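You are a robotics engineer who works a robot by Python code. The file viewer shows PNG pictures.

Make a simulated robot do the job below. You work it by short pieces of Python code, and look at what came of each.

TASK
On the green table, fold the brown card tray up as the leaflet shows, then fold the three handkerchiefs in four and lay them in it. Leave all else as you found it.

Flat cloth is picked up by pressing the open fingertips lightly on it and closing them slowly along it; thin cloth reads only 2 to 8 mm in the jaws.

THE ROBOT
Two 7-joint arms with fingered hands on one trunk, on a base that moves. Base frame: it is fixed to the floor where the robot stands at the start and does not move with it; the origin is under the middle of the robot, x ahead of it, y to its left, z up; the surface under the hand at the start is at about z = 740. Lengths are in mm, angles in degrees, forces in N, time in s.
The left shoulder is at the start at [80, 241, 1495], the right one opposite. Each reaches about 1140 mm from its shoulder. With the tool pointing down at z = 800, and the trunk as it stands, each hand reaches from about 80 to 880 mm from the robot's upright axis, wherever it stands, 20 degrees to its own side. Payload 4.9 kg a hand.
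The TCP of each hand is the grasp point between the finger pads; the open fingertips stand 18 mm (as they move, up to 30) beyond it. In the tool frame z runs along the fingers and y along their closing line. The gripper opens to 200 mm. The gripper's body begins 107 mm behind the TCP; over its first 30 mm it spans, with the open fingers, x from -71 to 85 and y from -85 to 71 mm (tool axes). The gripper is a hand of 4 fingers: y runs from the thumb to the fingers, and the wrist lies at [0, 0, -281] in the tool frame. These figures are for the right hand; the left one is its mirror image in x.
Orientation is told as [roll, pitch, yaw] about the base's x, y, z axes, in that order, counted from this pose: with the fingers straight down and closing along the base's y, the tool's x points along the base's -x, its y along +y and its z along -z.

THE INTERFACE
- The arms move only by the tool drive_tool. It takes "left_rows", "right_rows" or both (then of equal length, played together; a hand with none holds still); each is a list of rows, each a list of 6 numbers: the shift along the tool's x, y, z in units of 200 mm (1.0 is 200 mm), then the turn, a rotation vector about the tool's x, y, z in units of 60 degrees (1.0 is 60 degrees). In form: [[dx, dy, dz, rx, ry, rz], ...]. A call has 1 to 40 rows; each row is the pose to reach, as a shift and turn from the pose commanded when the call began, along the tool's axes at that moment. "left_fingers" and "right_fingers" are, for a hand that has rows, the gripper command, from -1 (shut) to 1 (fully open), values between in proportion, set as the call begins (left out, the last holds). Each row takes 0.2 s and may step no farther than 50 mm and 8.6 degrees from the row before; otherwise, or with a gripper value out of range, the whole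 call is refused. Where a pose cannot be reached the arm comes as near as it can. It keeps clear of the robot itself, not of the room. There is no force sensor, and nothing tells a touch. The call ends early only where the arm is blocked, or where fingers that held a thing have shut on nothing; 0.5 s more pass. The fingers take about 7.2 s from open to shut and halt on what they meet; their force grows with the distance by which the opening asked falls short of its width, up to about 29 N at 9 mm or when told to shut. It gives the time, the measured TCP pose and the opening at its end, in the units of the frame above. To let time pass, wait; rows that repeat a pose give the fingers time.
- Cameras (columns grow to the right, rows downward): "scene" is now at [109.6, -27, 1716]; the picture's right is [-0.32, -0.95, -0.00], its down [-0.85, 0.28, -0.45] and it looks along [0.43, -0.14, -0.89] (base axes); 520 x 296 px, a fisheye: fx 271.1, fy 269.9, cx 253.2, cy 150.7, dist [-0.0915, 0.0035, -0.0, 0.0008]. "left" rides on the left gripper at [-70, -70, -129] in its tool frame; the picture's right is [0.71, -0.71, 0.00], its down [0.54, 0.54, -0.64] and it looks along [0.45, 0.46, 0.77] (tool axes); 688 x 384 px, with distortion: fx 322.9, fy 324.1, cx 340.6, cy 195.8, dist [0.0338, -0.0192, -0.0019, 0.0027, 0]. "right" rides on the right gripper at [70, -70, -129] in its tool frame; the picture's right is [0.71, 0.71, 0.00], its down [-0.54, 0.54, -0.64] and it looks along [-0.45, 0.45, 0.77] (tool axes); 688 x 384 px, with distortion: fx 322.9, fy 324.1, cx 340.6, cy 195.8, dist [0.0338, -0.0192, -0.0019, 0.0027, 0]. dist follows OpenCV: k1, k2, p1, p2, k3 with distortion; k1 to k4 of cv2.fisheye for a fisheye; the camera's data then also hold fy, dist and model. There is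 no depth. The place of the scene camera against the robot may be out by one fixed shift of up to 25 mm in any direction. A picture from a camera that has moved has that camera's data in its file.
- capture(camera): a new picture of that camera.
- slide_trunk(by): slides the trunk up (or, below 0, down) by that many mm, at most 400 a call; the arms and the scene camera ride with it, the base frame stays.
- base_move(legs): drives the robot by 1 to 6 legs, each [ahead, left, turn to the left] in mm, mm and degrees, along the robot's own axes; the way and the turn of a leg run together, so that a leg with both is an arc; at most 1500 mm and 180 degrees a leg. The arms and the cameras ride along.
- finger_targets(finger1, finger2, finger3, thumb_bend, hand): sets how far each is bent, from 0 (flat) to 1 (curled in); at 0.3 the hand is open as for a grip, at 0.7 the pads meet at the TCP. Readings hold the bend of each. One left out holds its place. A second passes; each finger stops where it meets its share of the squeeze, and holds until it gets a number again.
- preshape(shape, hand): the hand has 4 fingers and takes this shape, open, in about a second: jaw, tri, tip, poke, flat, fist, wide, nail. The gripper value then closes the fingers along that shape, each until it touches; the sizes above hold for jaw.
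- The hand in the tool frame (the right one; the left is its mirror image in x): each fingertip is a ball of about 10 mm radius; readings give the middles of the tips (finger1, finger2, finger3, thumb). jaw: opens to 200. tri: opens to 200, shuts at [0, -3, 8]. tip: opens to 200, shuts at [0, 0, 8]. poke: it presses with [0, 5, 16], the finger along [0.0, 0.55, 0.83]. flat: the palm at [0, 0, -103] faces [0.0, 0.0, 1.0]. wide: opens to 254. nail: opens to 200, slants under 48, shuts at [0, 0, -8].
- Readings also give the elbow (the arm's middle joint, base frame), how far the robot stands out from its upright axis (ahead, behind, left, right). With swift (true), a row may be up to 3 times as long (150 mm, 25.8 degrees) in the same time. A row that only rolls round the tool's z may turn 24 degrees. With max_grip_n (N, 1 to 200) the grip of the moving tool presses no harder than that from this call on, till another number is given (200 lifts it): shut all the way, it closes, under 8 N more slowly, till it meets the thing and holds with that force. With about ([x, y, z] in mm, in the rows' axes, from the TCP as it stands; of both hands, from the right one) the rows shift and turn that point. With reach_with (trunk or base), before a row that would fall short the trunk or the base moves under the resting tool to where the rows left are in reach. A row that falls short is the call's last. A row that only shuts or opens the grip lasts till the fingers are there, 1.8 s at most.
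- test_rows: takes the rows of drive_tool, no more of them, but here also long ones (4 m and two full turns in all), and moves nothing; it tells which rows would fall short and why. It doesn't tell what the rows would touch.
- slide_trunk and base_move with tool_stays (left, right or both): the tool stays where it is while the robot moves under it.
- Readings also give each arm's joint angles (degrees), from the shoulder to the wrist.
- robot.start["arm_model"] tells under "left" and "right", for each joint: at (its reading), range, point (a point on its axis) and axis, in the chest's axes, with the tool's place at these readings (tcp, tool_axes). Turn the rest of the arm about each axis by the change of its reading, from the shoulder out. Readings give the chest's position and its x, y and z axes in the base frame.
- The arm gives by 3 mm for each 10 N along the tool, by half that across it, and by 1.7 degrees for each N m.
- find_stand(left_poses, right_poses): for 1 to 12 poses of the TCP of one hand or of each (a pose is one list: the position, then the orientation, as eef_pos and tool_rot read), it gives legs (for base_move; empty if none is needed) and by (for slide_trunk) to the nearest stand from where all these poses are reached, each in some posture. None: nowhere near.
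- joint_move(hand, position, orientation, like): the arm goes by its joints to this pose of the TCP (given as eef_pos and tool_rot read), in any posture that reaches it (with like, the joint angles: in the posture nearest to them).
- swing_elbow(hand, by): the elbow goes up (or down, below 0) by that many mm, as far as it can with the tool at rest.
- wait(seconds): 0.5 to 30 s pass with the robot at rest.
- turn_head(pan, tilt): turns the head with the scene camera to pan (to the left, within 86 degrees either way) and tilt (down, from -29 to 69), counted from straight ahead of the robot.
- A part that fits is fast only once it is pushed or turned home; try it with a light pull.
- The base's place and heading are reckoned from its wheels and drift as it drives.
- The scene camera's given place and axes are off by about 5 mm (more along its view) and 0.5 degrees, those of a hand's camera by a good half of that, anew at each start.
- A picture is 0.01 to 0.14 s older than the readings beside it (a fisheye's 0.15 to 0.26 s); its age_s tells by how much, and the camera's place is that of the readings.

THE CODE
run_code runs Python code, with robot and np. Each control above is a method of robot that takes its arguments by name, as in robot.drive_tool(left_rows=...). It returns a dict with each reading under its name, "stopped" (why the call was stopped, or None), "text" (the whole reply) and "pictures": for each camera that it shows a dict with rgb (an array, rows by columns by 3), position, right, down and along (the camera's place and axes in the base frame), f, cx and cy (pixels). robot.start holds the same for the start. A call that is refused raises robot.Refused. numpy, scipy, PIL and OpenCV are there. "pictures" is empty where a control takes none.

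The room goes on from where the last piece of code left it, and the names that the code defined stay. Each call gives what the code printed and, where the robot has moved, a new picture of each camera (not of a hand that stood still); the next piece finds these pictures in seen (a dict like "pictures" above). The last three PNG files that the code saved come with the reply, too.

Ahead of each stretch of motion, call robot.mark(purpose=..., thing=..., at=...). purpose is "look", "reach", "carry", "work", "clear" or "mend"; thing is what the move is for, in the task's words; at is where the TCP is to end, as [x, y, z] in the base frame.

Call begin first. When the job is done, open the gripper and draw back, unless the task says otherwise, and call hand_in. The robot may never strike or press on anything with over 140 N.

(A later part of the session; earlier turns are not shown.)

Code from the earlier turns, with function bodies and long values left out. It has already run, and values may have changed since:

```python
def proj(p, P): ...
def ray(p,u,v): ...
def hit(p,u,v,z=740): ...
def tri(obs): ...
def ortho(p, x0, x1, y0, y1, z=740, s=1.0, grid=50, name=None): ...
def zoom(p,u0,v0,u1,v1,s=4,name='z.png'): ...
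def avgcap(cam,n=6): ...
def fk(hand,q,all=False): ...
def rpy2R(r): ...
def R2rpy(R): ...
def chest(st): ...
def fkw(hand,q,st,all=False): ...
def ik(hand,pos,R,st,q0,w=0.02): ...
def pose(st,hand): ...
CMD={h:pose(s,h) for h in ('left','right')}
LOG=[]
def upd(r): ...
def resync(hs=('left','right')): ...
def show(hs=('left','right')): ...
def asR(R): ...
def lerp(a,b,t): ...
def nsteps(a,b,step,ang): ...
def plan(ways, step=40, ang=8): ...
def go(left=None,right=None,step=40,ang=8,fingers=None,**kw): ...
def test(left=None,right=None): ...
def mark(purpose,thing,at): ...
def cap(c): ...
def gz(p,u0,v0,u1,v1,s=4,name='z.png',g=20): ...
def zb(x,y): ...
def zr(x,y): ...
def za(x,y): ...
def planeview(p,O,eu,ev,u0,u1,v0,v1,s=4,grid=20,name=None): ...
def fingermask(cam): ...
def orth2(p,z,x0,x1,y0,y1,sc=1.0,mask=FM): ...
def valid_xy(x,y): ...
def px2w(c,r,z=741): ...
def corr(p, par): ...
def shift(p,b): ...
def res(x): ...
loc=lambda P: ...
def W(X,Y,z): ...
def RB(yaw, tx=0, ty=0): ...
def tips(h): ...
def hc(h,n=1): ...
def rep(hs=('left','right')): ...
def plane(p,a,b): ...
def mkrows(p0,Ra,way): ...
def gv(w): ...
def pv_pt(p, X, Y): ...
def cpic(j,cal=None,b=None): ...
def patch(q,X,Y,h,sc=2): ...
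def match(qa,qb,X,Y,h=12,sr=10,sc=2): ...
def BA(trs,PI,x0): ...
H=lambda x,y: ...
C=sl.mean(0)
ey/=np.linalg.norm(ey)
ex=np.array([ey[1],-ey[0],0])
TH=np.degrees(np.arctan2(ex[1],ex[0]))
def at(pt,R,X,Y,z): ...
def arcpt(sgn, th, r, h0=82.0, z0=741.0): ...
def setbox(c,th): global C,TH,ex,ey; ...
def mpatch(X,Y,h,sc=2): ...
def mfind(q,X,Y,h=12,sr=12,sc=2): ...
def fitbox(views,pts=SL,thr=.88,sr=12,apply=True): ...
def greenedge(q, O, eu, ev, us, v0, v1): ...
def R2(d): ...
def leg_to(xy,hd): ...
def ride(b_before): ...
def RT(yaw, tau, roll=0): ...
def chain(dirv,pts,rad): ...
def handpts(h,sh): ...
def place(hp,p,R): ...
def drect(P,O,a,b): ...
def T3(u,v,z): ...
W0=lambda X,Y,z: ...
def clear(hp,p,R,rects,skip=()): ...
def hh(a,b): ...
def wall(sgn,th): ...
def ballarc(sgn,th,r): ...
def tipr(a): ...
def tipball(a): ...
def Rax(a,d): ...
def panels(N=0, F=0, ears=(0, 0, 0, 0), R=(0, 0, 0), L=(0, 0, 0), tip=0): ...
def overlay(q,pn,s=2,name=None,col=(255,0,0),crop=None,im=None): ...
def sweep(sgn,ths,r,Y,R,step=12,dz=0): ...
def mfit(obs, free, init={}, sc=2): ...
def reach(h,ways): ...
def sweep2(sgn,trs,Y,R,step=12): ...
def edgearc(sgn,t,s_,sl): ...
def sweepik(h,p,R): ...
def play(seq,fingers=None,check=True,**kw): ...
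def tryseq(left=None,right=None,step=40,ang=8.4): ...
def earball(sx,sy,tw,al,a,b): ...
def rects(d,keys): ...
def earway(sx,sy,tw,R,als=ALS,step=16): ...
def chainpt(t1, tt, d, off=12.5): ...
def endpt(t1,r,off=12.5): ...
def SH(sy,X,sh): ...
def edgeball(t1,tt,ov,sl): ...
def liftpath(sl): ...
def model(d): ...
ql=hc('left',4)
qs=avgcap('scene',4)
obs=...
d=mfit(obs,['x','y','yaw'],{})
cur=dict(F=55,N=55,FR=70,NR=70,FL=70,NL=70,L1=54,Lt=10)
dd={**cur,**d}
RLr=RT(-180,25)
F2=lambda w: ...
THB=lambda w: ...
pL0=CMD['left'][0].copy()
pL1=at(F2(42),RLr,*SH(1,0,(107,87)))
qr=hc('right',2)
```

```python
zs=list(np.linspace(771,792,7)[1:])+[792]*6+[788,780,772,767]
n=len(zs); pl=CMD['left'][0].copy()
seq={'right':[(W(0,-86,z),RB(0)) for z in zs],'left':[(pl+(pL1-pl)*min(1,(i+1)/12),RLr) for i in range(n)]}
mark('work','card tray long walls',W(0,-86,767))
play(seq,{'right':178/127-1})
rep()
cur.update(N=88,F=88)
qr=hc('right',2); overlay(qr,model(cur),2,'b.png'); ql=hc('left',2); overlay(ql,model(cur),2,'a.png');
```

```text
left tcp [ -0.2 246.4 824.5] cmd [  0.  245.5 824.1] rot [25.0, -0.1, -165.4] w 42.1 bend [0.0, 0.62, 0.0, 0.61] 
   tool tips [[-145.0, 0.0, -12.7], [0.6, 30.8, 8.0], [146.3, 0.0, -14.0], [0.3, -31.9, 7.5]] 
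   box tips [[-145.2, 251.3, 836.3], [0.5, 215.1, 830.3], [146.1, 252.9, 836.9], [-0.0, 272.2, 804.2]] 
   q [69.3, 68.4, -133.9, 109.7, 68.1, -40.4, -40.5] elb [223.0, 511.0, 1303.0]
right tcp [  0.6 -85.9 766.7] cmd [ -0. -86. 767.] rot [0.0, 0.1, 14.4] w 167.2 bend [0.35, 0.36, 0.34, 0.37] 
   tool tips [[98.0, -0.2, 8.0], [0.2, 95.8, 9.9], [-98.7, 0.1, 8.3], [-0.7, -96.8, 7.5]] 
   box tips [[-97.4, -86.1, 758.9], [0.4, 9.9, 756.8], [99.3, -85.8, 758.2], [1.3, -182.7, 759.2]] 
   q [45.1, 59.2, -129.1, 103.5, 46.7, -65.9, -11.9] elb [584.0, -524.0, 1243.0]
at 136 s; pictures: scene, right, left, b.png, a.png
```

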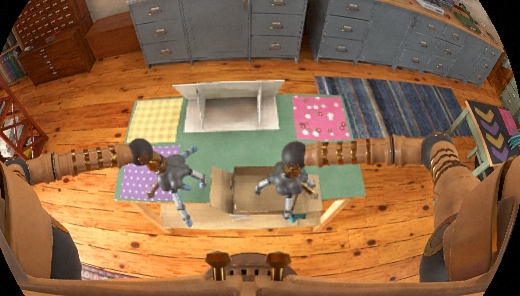

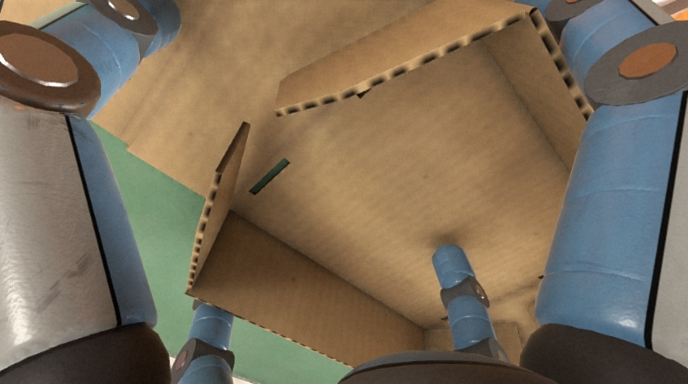

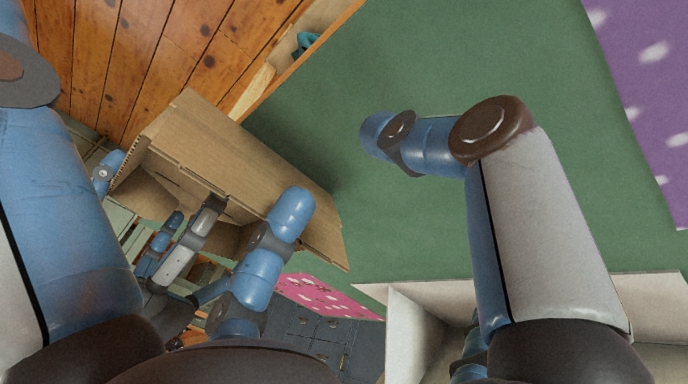

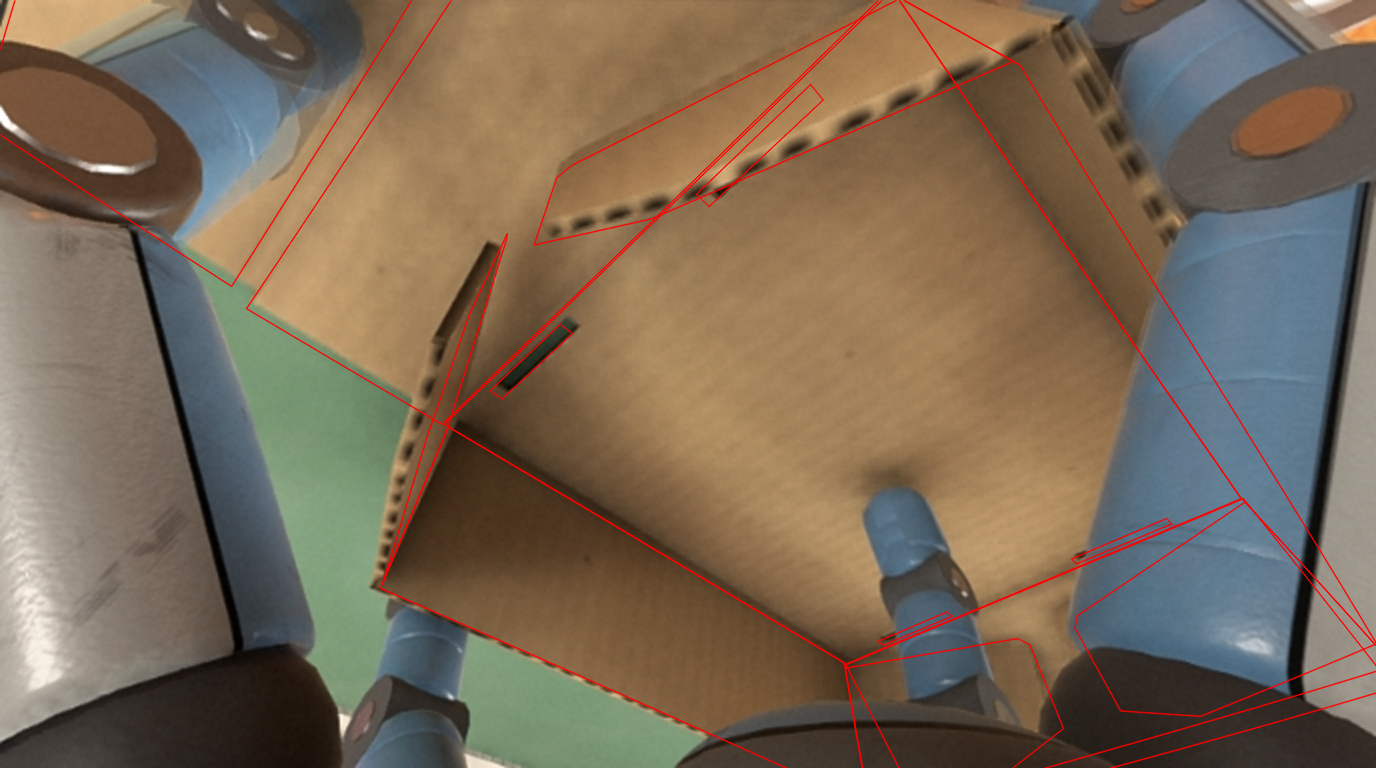

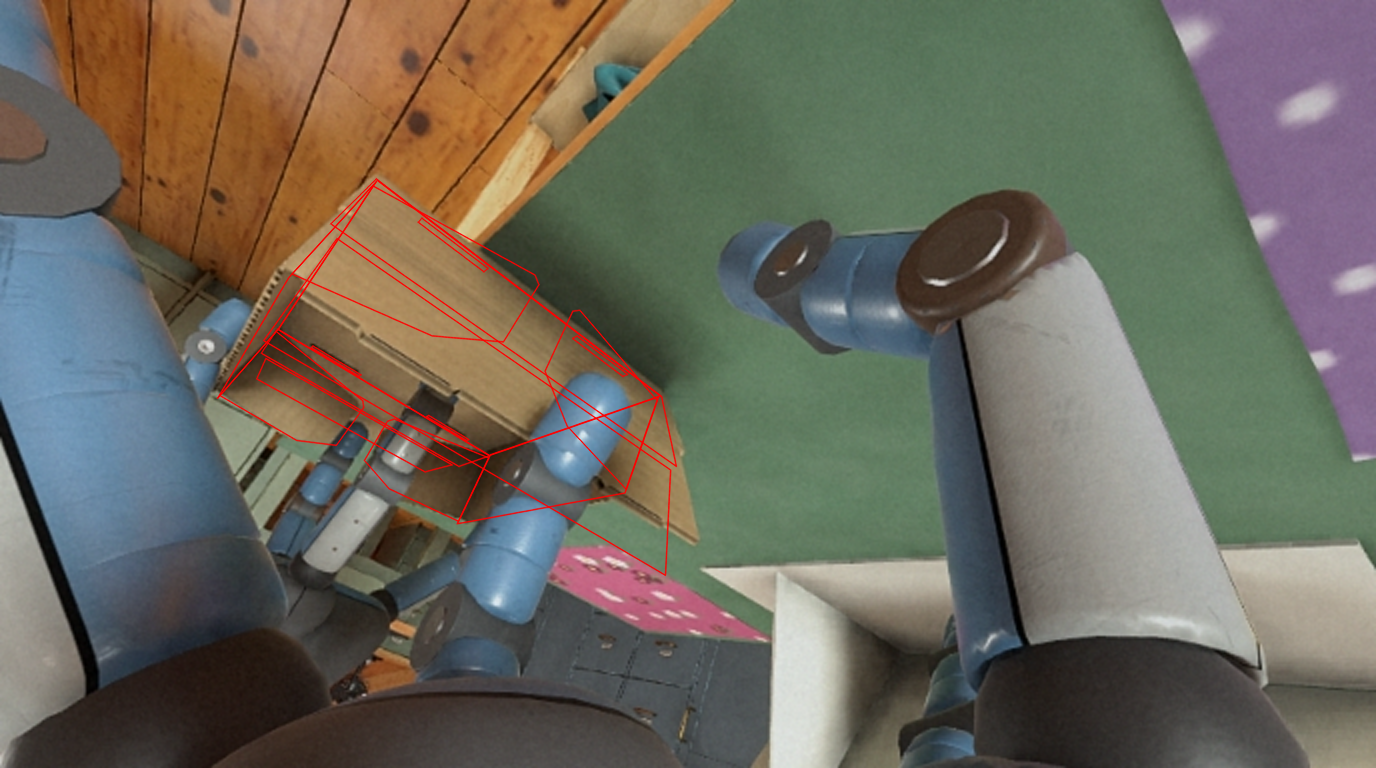

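```python
r=robot.capture(camera='right'); upd(r); print(r['text'][:1500]); rep(['right'])
qr=hc('right',2); overlay(qr,model(cur),2,'b.png'); ql=hc('left',2); overlay(ql,model({**cur,'L1':46}),2,'a.png');
```

```text
taken
right tcp [  0.6 -85.9 766.7] cmd [ -0. -86. 767.] rot [0.0, 0.1, 14.4] w 167.2 bend [0.35, 0.36, 0.34, 0.37] 
   tool tips [[98.0, -0.2, 8.0], [0.2, 95.8, 9.9], [-98.7, 0.1, 8.3], [-0.7, -96.8, 7.5]] 
   box tips [[-97.4, -86.1, 758.9], [0.4, 9.9, 756.8], [99.3, -85.8, 758.2], [1.3, -182.7, 759.2]] 
   q [45.1, 59.2, -129.1, 103.5, 46.7, -65.9, -11.9] elb [584.0, -524.0, 1243.0]
at 136 s; pictures: b.png, a.png
```

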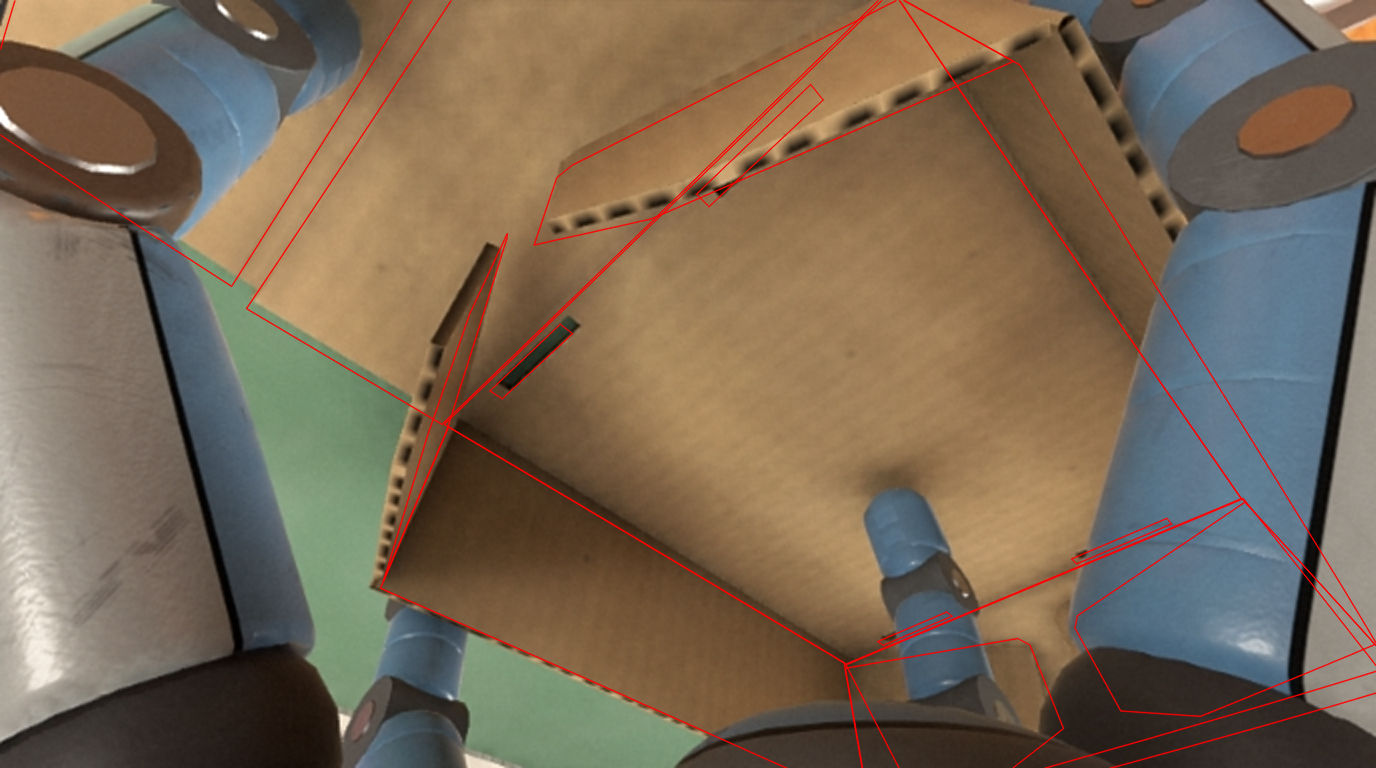

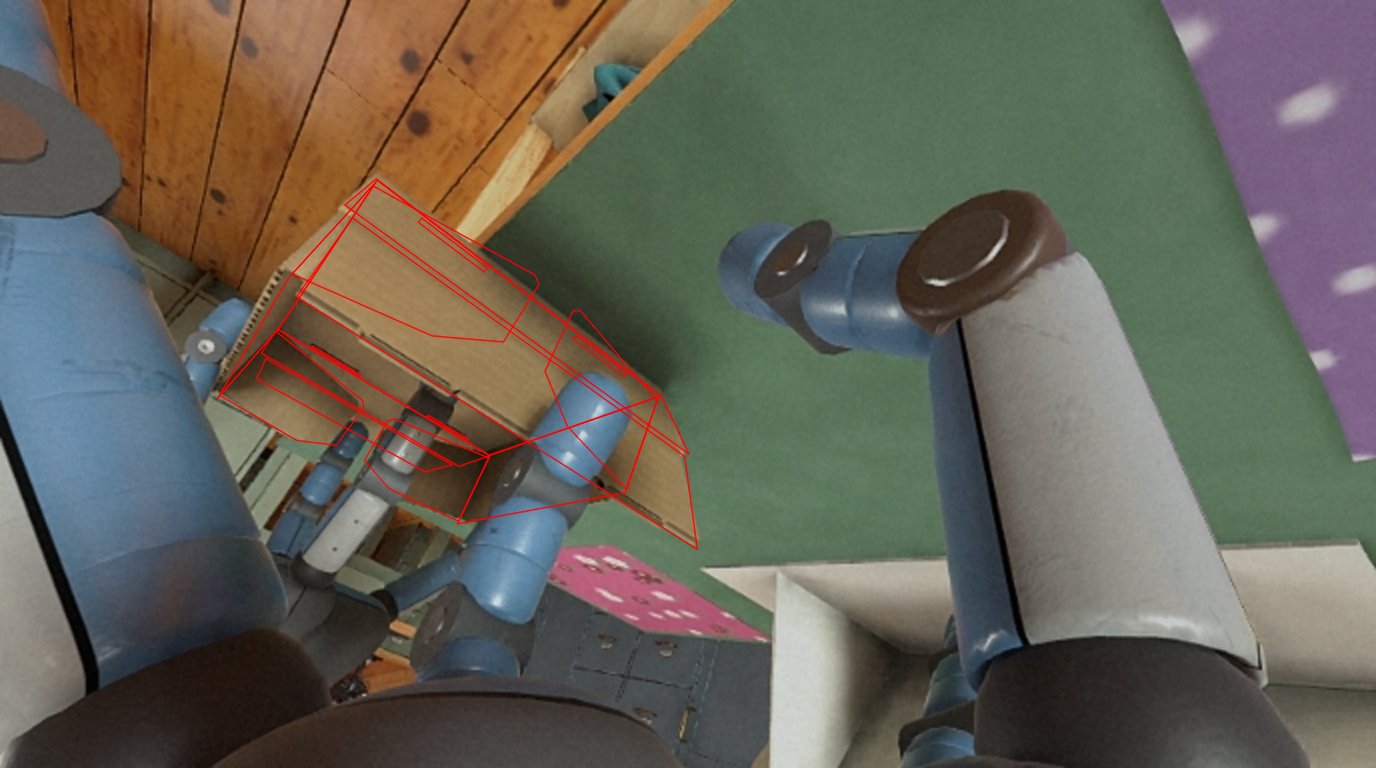

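```python
mark('work','card tray floor (hold down)',W(0,-86,756))
go(left=[(at(F2(42),RLr,*SH(1,0,chainpt(45,10,47)+[8,0])),RLr,10)],right=[(W(0.5,-86,755.5),RB(0),6)])
path=[(45,10,47),(58,11,47),(70,12,46),(80,13,46),(90,15,45),(90,32,45),(90,50,44),(90,70,44),(90,88,43)]
ways=[(at(F2(42),RLr,*SH(1,0,chainpt(*p))),RLr,13) for p in path]
mark('work','card tray left end wall and inner wall',ways[-1][0])
go(left=ways)
rep()
cur.update(N=86,F=88,L1=90,Lt=88,NL=90,FL=90)
qr=hc('right',1); overlay(qr,model(cur),2,'b.png'); ql=hc('left',2); overlay(ql,model(cur),2,'a.png');
```

```text
left tcp [ -0.9  95.9 816.5] cmd [  0.   94.9 815. ] rot [25.1, -0.1, -165.4] w 42.1 bend [0.0, 0.6, 0.0, 0.61] 
   tool tips [[-145.0, 0.0, -12.7], [0.8, 34.0, 8.6], [146.3, 0.0, -14.0], [0.3, -31.9, 7.5]] 
   box tips [[-145.9, 100.7, 828.3], [-0.0, 61.4, 823.1], [145.4, 102.3, 828.9], [-0.8, 121.6, 796.2]] 
   q [57.3, 56.7, -127.7, 108.6, 54.1, -48.4, -23.1] elb [291.0, 441.0, 1228.0]
right tcp [  0.8 -86.2 760.4] cmd [  0.5 -86.  755.5] rot [0.1, 0.0, 14.4] w 178.0 bend [0.34, 0.34, 0.35, 0.34] 
   tool tips [[99.5, -0.6, 8.0], [-0.9, 99.0, 8.4], [-97.6, 0.0, 8.1], [0.0, -99.7, 8.1]] 
   box tips [[-98.7, -86.8, 752.4], [1.6, 12.8, 752.2], [98.4, -86.1, 752.3], [0.8, -185.9, 752.1]] 
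   q [45.0, 58.7, -129.3, 102.5, 46.5, -65.3, -12.3] elb [583.0, -522.0, 1240.0]
at 141 s; pictures: scene, right, left, b.png, a.png
```

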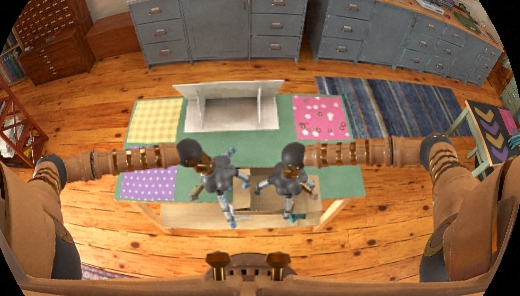

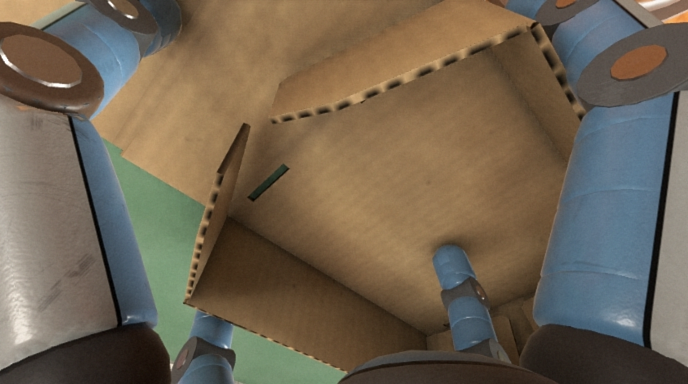

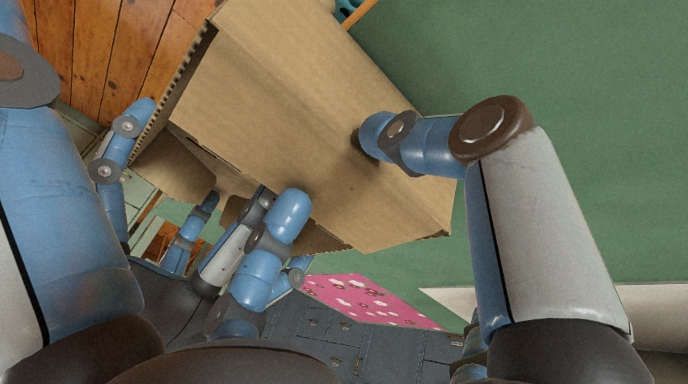

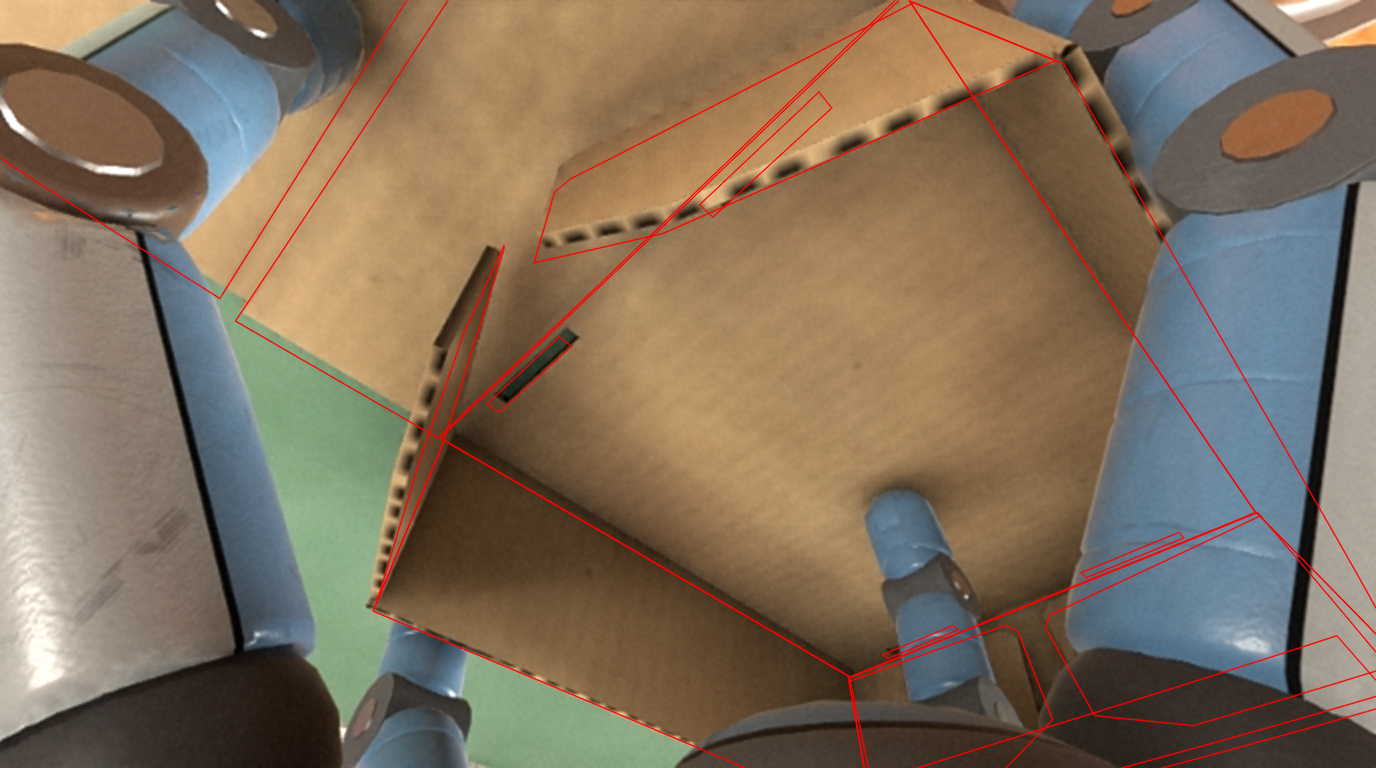

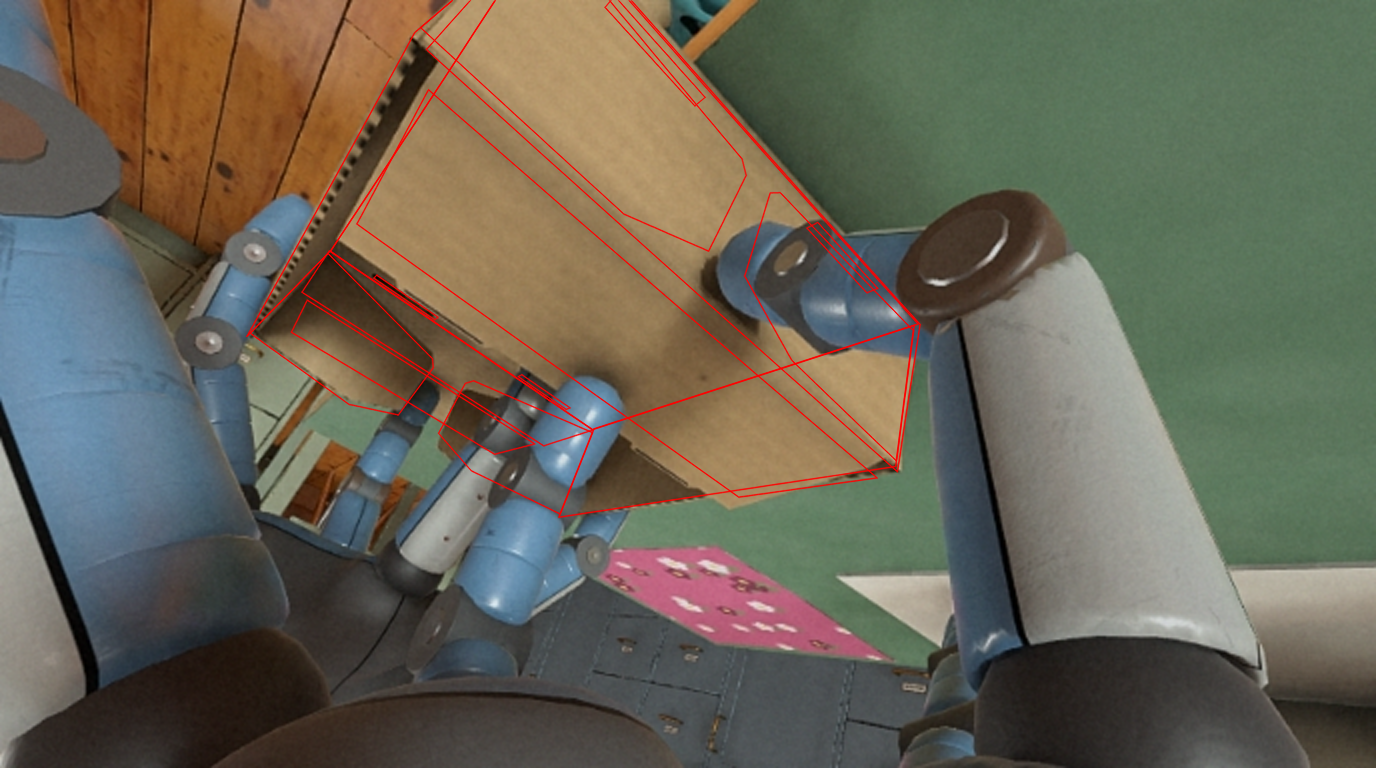

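```python
def pinchpose(sy,X,D,lam,hth,sth=12.5,yaw=None):
    R=RT(-180 if sy>0 else 0,lam) if yaw is None else RT(yaw,lam)
    return at(np.array([0,-D/2,8.]),R,*SH(sy,X,(sth,hth))),R
A=[pinchpose(1,0,63,24,44,13),pinchpose(1,0,63,23,37,13),pinchpose(1,0,63,22,31,13)]
B=[pinchpose(1,0,D,l,h,s_) for D,l,h,s_ in((57,18,28,12.5),(51,13,26,12.5),(45,8,25,12),(39,4,24,12),(33,1,24,11.5),(28,0,24,11.5),(28,0,24,11.5))]
for p,R in A+B: print(loc(p))
mark('work','card tray left inner wall',B[-1][0])
play({'left':A})
play({'left':B},{'left':-1},max_grip_n=200)
rep()
cur.update(Lt=180)
qr=hc('right',1); overlay(qr,model(cur),2,'b.png'); ql=hc('left',1); overlay(ql,model(cur),2,'a.png');
```

```text
[ -0.   94.5 807.1]
[ -0.   94.1 799.7]
[ -0.   93.8 793.2]
[  0.   94.9 787.4]
[ -0.   96.5 782.5]
[ -0.   97.8 779.1]
[  0.  100.1 776.3]
[ -0.  102.1 775.3]
[ -0.  104.5 775. ]
[ -0.  104.5 775. ]
left tcp [ -0.6 104.5 775.4] cmd [ -0.  104.5 775. ] rot [-0.1, -0.1, -165.5] w 24.5 bend [0.0, 0.62, 0.0, 0.69] 
   tool tips [[-143.9, -0.5, -10.8], [-0.3, 30.7, 7.2], [143.0, 0.3, -10.6], [0.4, -11.0, 6.9]] 
   box tips [[-144.5, 104.8, 786.5], [-0.8, 73.9, 768.1], [142.4, 104.5, 785.7], [-0.2, 115.6, 768.5]] 
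   q [39.9, 53.8, -123.2, 102.2, 45.2, -72.1, -7.9] elb [377.0, 371.0, 1212.0]
right tcp [  0.8 -86.3 760.4] cmd [  0.5 -86.  755.5] rot [0.2, 0.0, 14.4] w 177.7 bend [0.34, 0.34, 0.34, 0.34] 
   tool tips [[99.6, -0.7, 8.1], [-0.3, 99.3, 8.4], [-99.6, -0.6, 8.4], [0.0, -99.7, 8.1]] 
   box tips [[-98.8, -87.0, 752.3], [1.1, 13.0, 752.3], [100.4, -86.8, 752.0], [0.8, -186.0, 752.0]] 
   q [45.0, 58.7, -129.3, 102.5, 46.5, -65.3, -12.2] elb [582.0, -522.0, 1240.0]
at 145 s; pictures: scene, left, b.png, a.png
```

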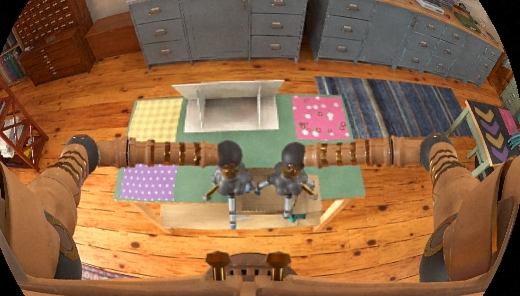

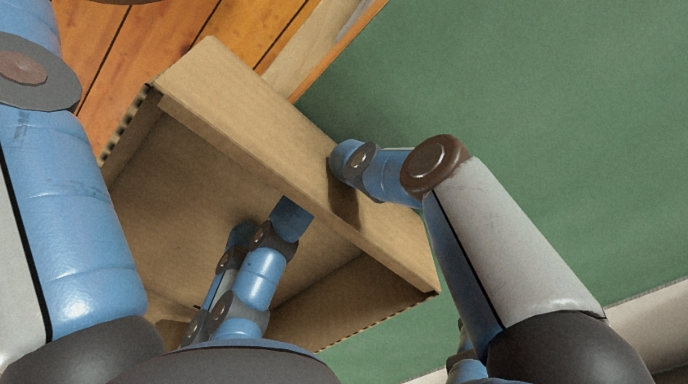

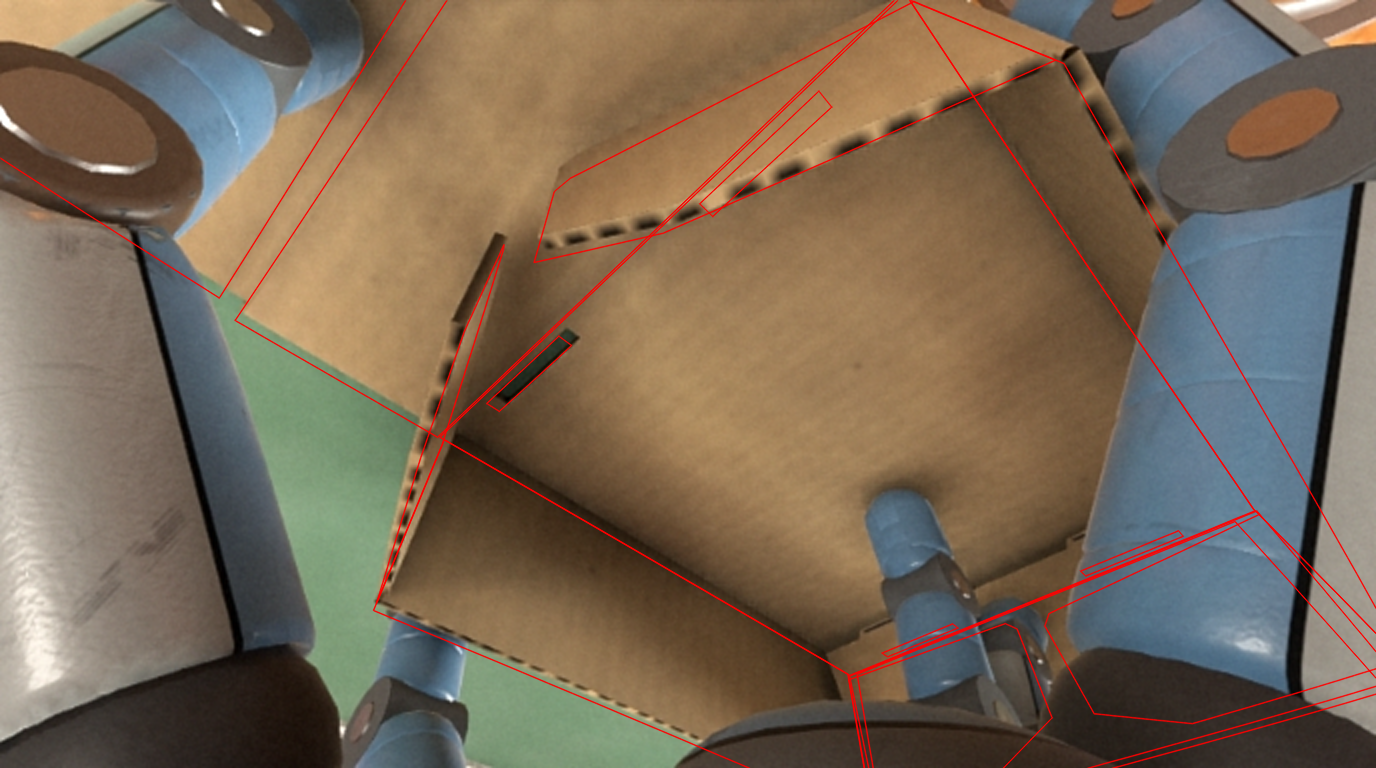

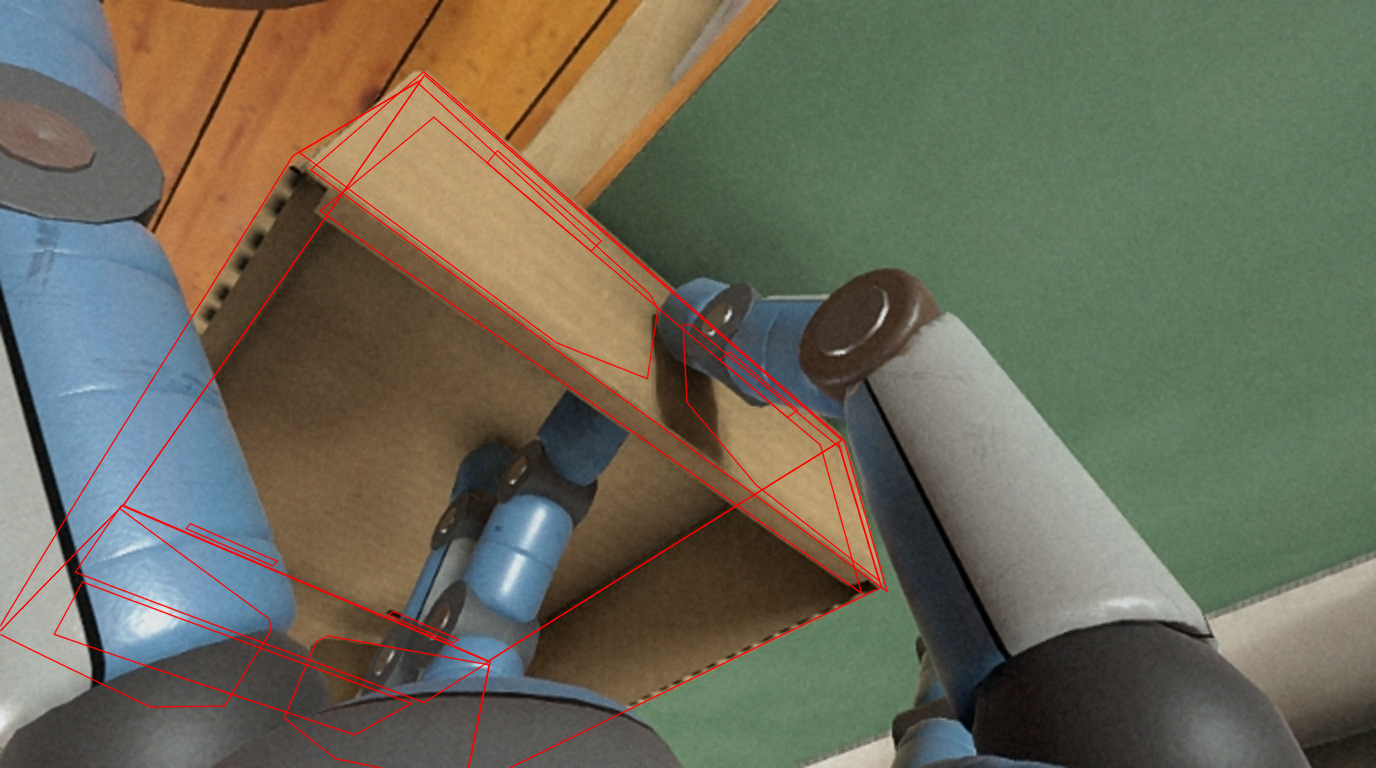

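```python
print(LOG[-1][:700])
r=upd(robot.wait(seconds=0.5)); print(r['text'][:700]); rep(['left'])
qr=hc('right',3); overlay(qr,model(cur),2,'b.png'); ql=hc('left',3); overlay(ql,model(cur),2,'a.png'); zoom(qr,380,220,600,384,5,'c.png');
```

```text
time: 144.4
left_eef_pos: [553.3, 28.1, 775.4]
left_tool_rot: [-0.1, -0.1, -165.5]
left_width: 24.5
left_shape: tip
left_bend: [0.0, 0.62, 0.0, 0.69]
left_fingertips: [[-143.9, -0.5, -10.8], [-0.3, 30.7, 7.2], [143.0, 0.3, -10.6], [0.4, -11.0, 6.9]]
left_joint angles: [39.9, 53.8, -123.2, 102.2, 45.2, -72.1, -7.9]
left_elbow: [377.0, 371.0, 1212.0]
right_eef_pos: [602.1, -156.4, 760.4]
right_tool_rot: [0.2, 0.0, 14.4]
right_width: 177.7
right_shape: wide
right_bend: [0.34, 0.34, 0.34, 0.34]
right_fingertips: [[99.6, -0.7, 8.1], [-0.3, 99.3, 8.4], [-99.6, -0.6, 8.4], [0.0, -99.7, 8.1]]
right_joint angles: [45.0, 58.7, -129.3, 102.5, 46.5, -65.3, -12.2]
right_elbow: [582.0, -522.0, 1240.0]
lef
time: 145.4
left_eef_pos: [553.0, 28.9, 775.0]
left_tool_rot: [-0.2, -0.1, -165.4]
left_width: 22.5
left_shape: tip
left_bend: [0.15, 0.64, 0.13, 0.69]
left_fingertips: [[-132.5, -0.5, -3.3], [-0.8, 26.1, 7.1], [135.7, -0.2, -4.4], [-0.6, -9.0, 7.0]]
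left_joint angles: [39.9, 53.8, -123.3, 102.2, 45.2, -72.2, -7.9]
left_elbow: [377.0, 371.0, 1212.0]
right_eef_pos: [602.0, -156.2, 760.6]
right_tool_rot: [0.1, -0.1, 14.4]
right_width: 177.8
right_shape: wide
right_bend: [0.34, 0.34, 0.34, 0.34]
right_fingertips: [[99.6, -0.7, 8.1], [-0.3, 99.3, 8.4], [-99.6, -0.6, 8.4], [0.0, -99.7, 8.1]]
right_joint angles: [45.0, 58.7, -129.3, 102.6, 46.4, -65.3, -12.1]
right_elbow: [582.0, -522.0, 1240.0]
t
left tcp [ -0.7 105.4 775. ] cmd [ -0.  104.5 775. ] rot [-0.2, -0.1, -165.4] w 22.5 bend [0.15, 0.64, 0.13, 0.69] 
   tool tips [[-132.5, -0.5, -3.3], [-0.8, 26.1, 7.1], [135.7, -0.2, -4.4], [-0.6, -9.0, 7.0]] 
   box tips [[-133.2, 105.4, 778.5], [-1.4, 79.3, 767.8], [135.0, 106.1, 779.2], [-1.3, 114.4, 768.0]] 
   q [39.9, 53.8, -123.3, 102.2, 45.2, -72.2, -7.9] elb [377.0, 371.0, 1212.0]
at 145 s; pictures: scene, b.png, a.png, c.png
```

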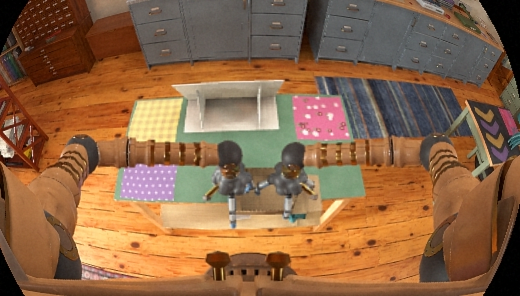

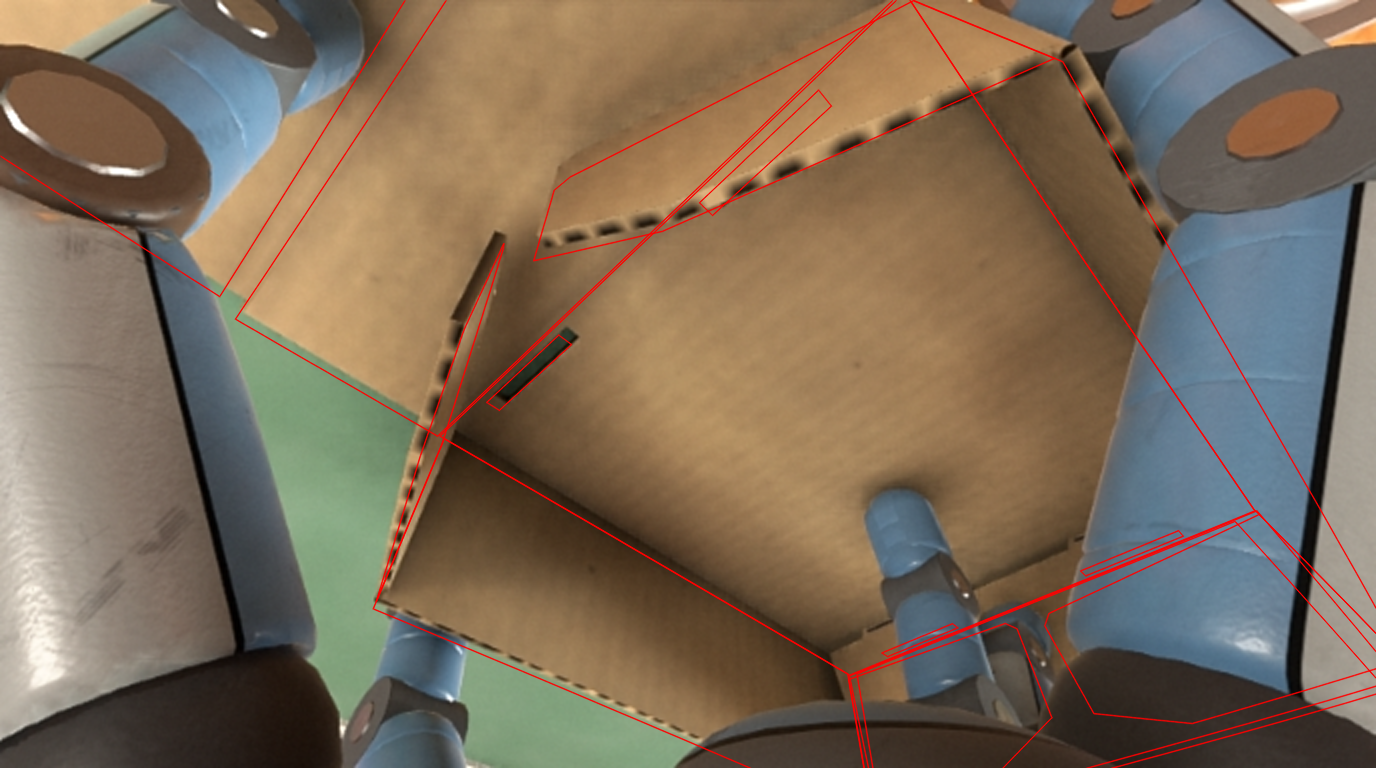

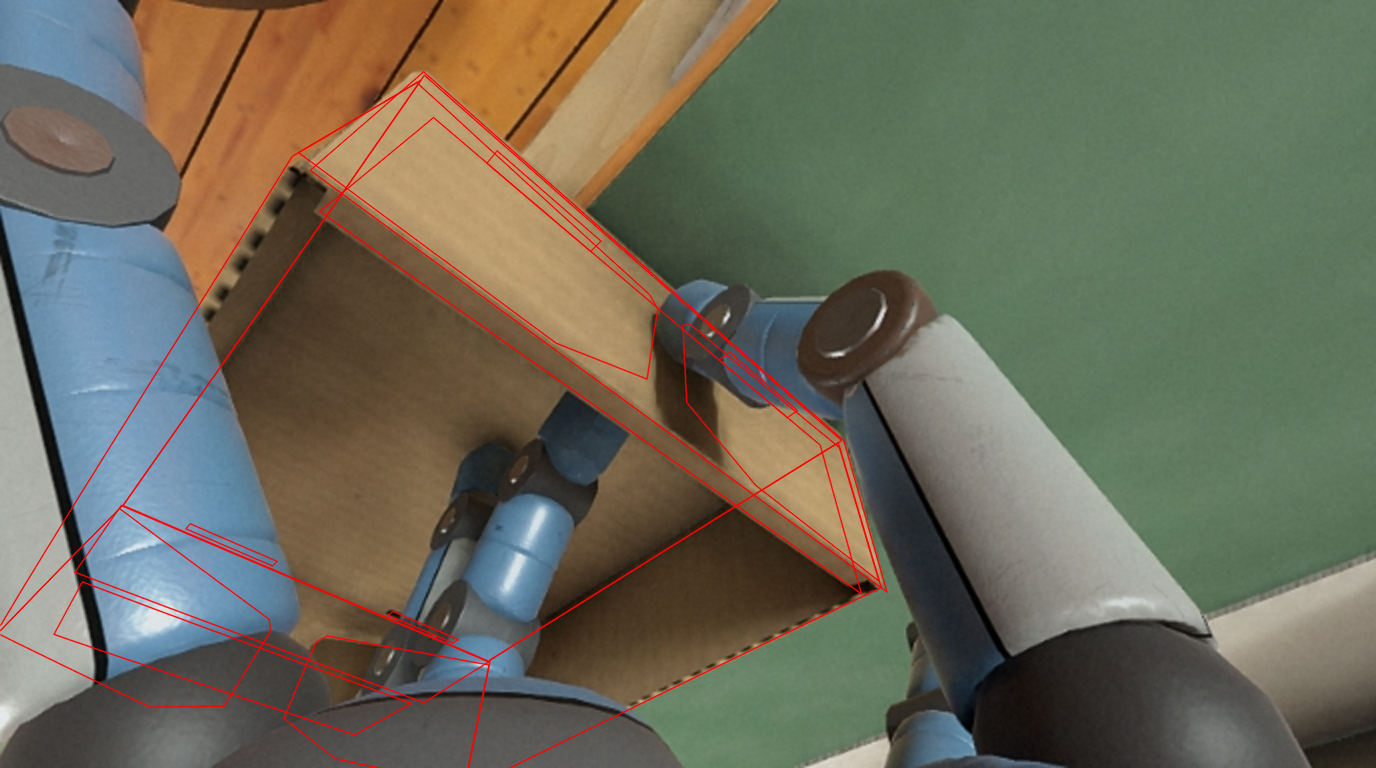

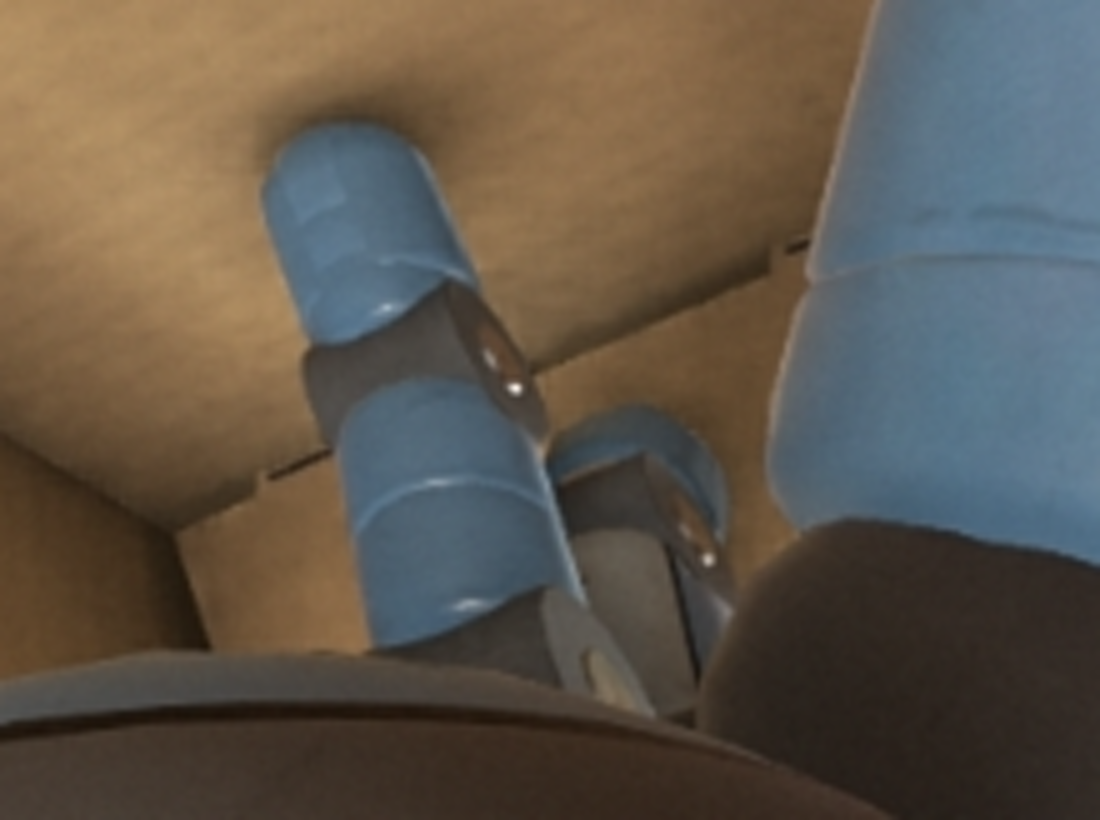

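```python
print(r['text'][700:])
for uv in((865,631),(1072,540),(830,653)):
    print([loc(hit(qr,uv[0]/2-.5,uv[1]/2-.5,z)) for z in(743,746,749)])
gz(ql,130,20,300,160,6,'a.png'); gz(ql,330,190,460,320,7,'b.png')
for uv in ((312,170),(322,210),(878,580),(862,592)): print([loc(hit(ql,uv[0]/2-.5,uv[1]/2-.5,z)) for z in(800,803,805)])
```

```text
runk travel left (down, up): [-512.0, 328.0]
robot x, y, heading: [119.0, -136.3, 13.4]
stands out: [610.0, 300.0, 510.0, 560.0]
chest position: [123.3, -138.9, 1494.6]
chest axes: [[0.973, 0.2308, -0.0032], [-0.2308, 0.973, 0.0], [0.0031, 0.0007, 1.0]]
head pan, tilt: [0.0, 59.9]
[array([ 55.1,  80.1, 743. ]), array([ 52.5,  75.2, 746. ]), array([ 49.9,  70.4, 749. ])]
[array([-32.2,  79.7, 743. ]), array([-32.9,  74.9, 746. ]), array([-33.7,  70. , 749. ])]
[array([ 76.5,  84.6, 743. ]), array([ 73.4,  79.7, 746. ]), array([ 70.4,  74.7, 749. ])]
[array([-82.6, 105.2, 800. ]), array([-82.2, 107.2, 803. ]), array([-82. , 108.6, 805. ])]
[array([-78.3,  99.8, 800. ]), array([-78.1, 102. , 803. ]), array([-77.9, 103.4, 805. ])]
[array([ 80.5, 106.4, 800. ]), array([ 76.3, 108.4, 803. ]), array([ 73.5, 109.7, 805. ])]
[array([ 82.3,  99.9, 800. ]), array([ 78. , 102.1, 803. ]), array([ 75.1, 103.5, 805. ])]
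at 145 s; pictures: a.png, b.png
```

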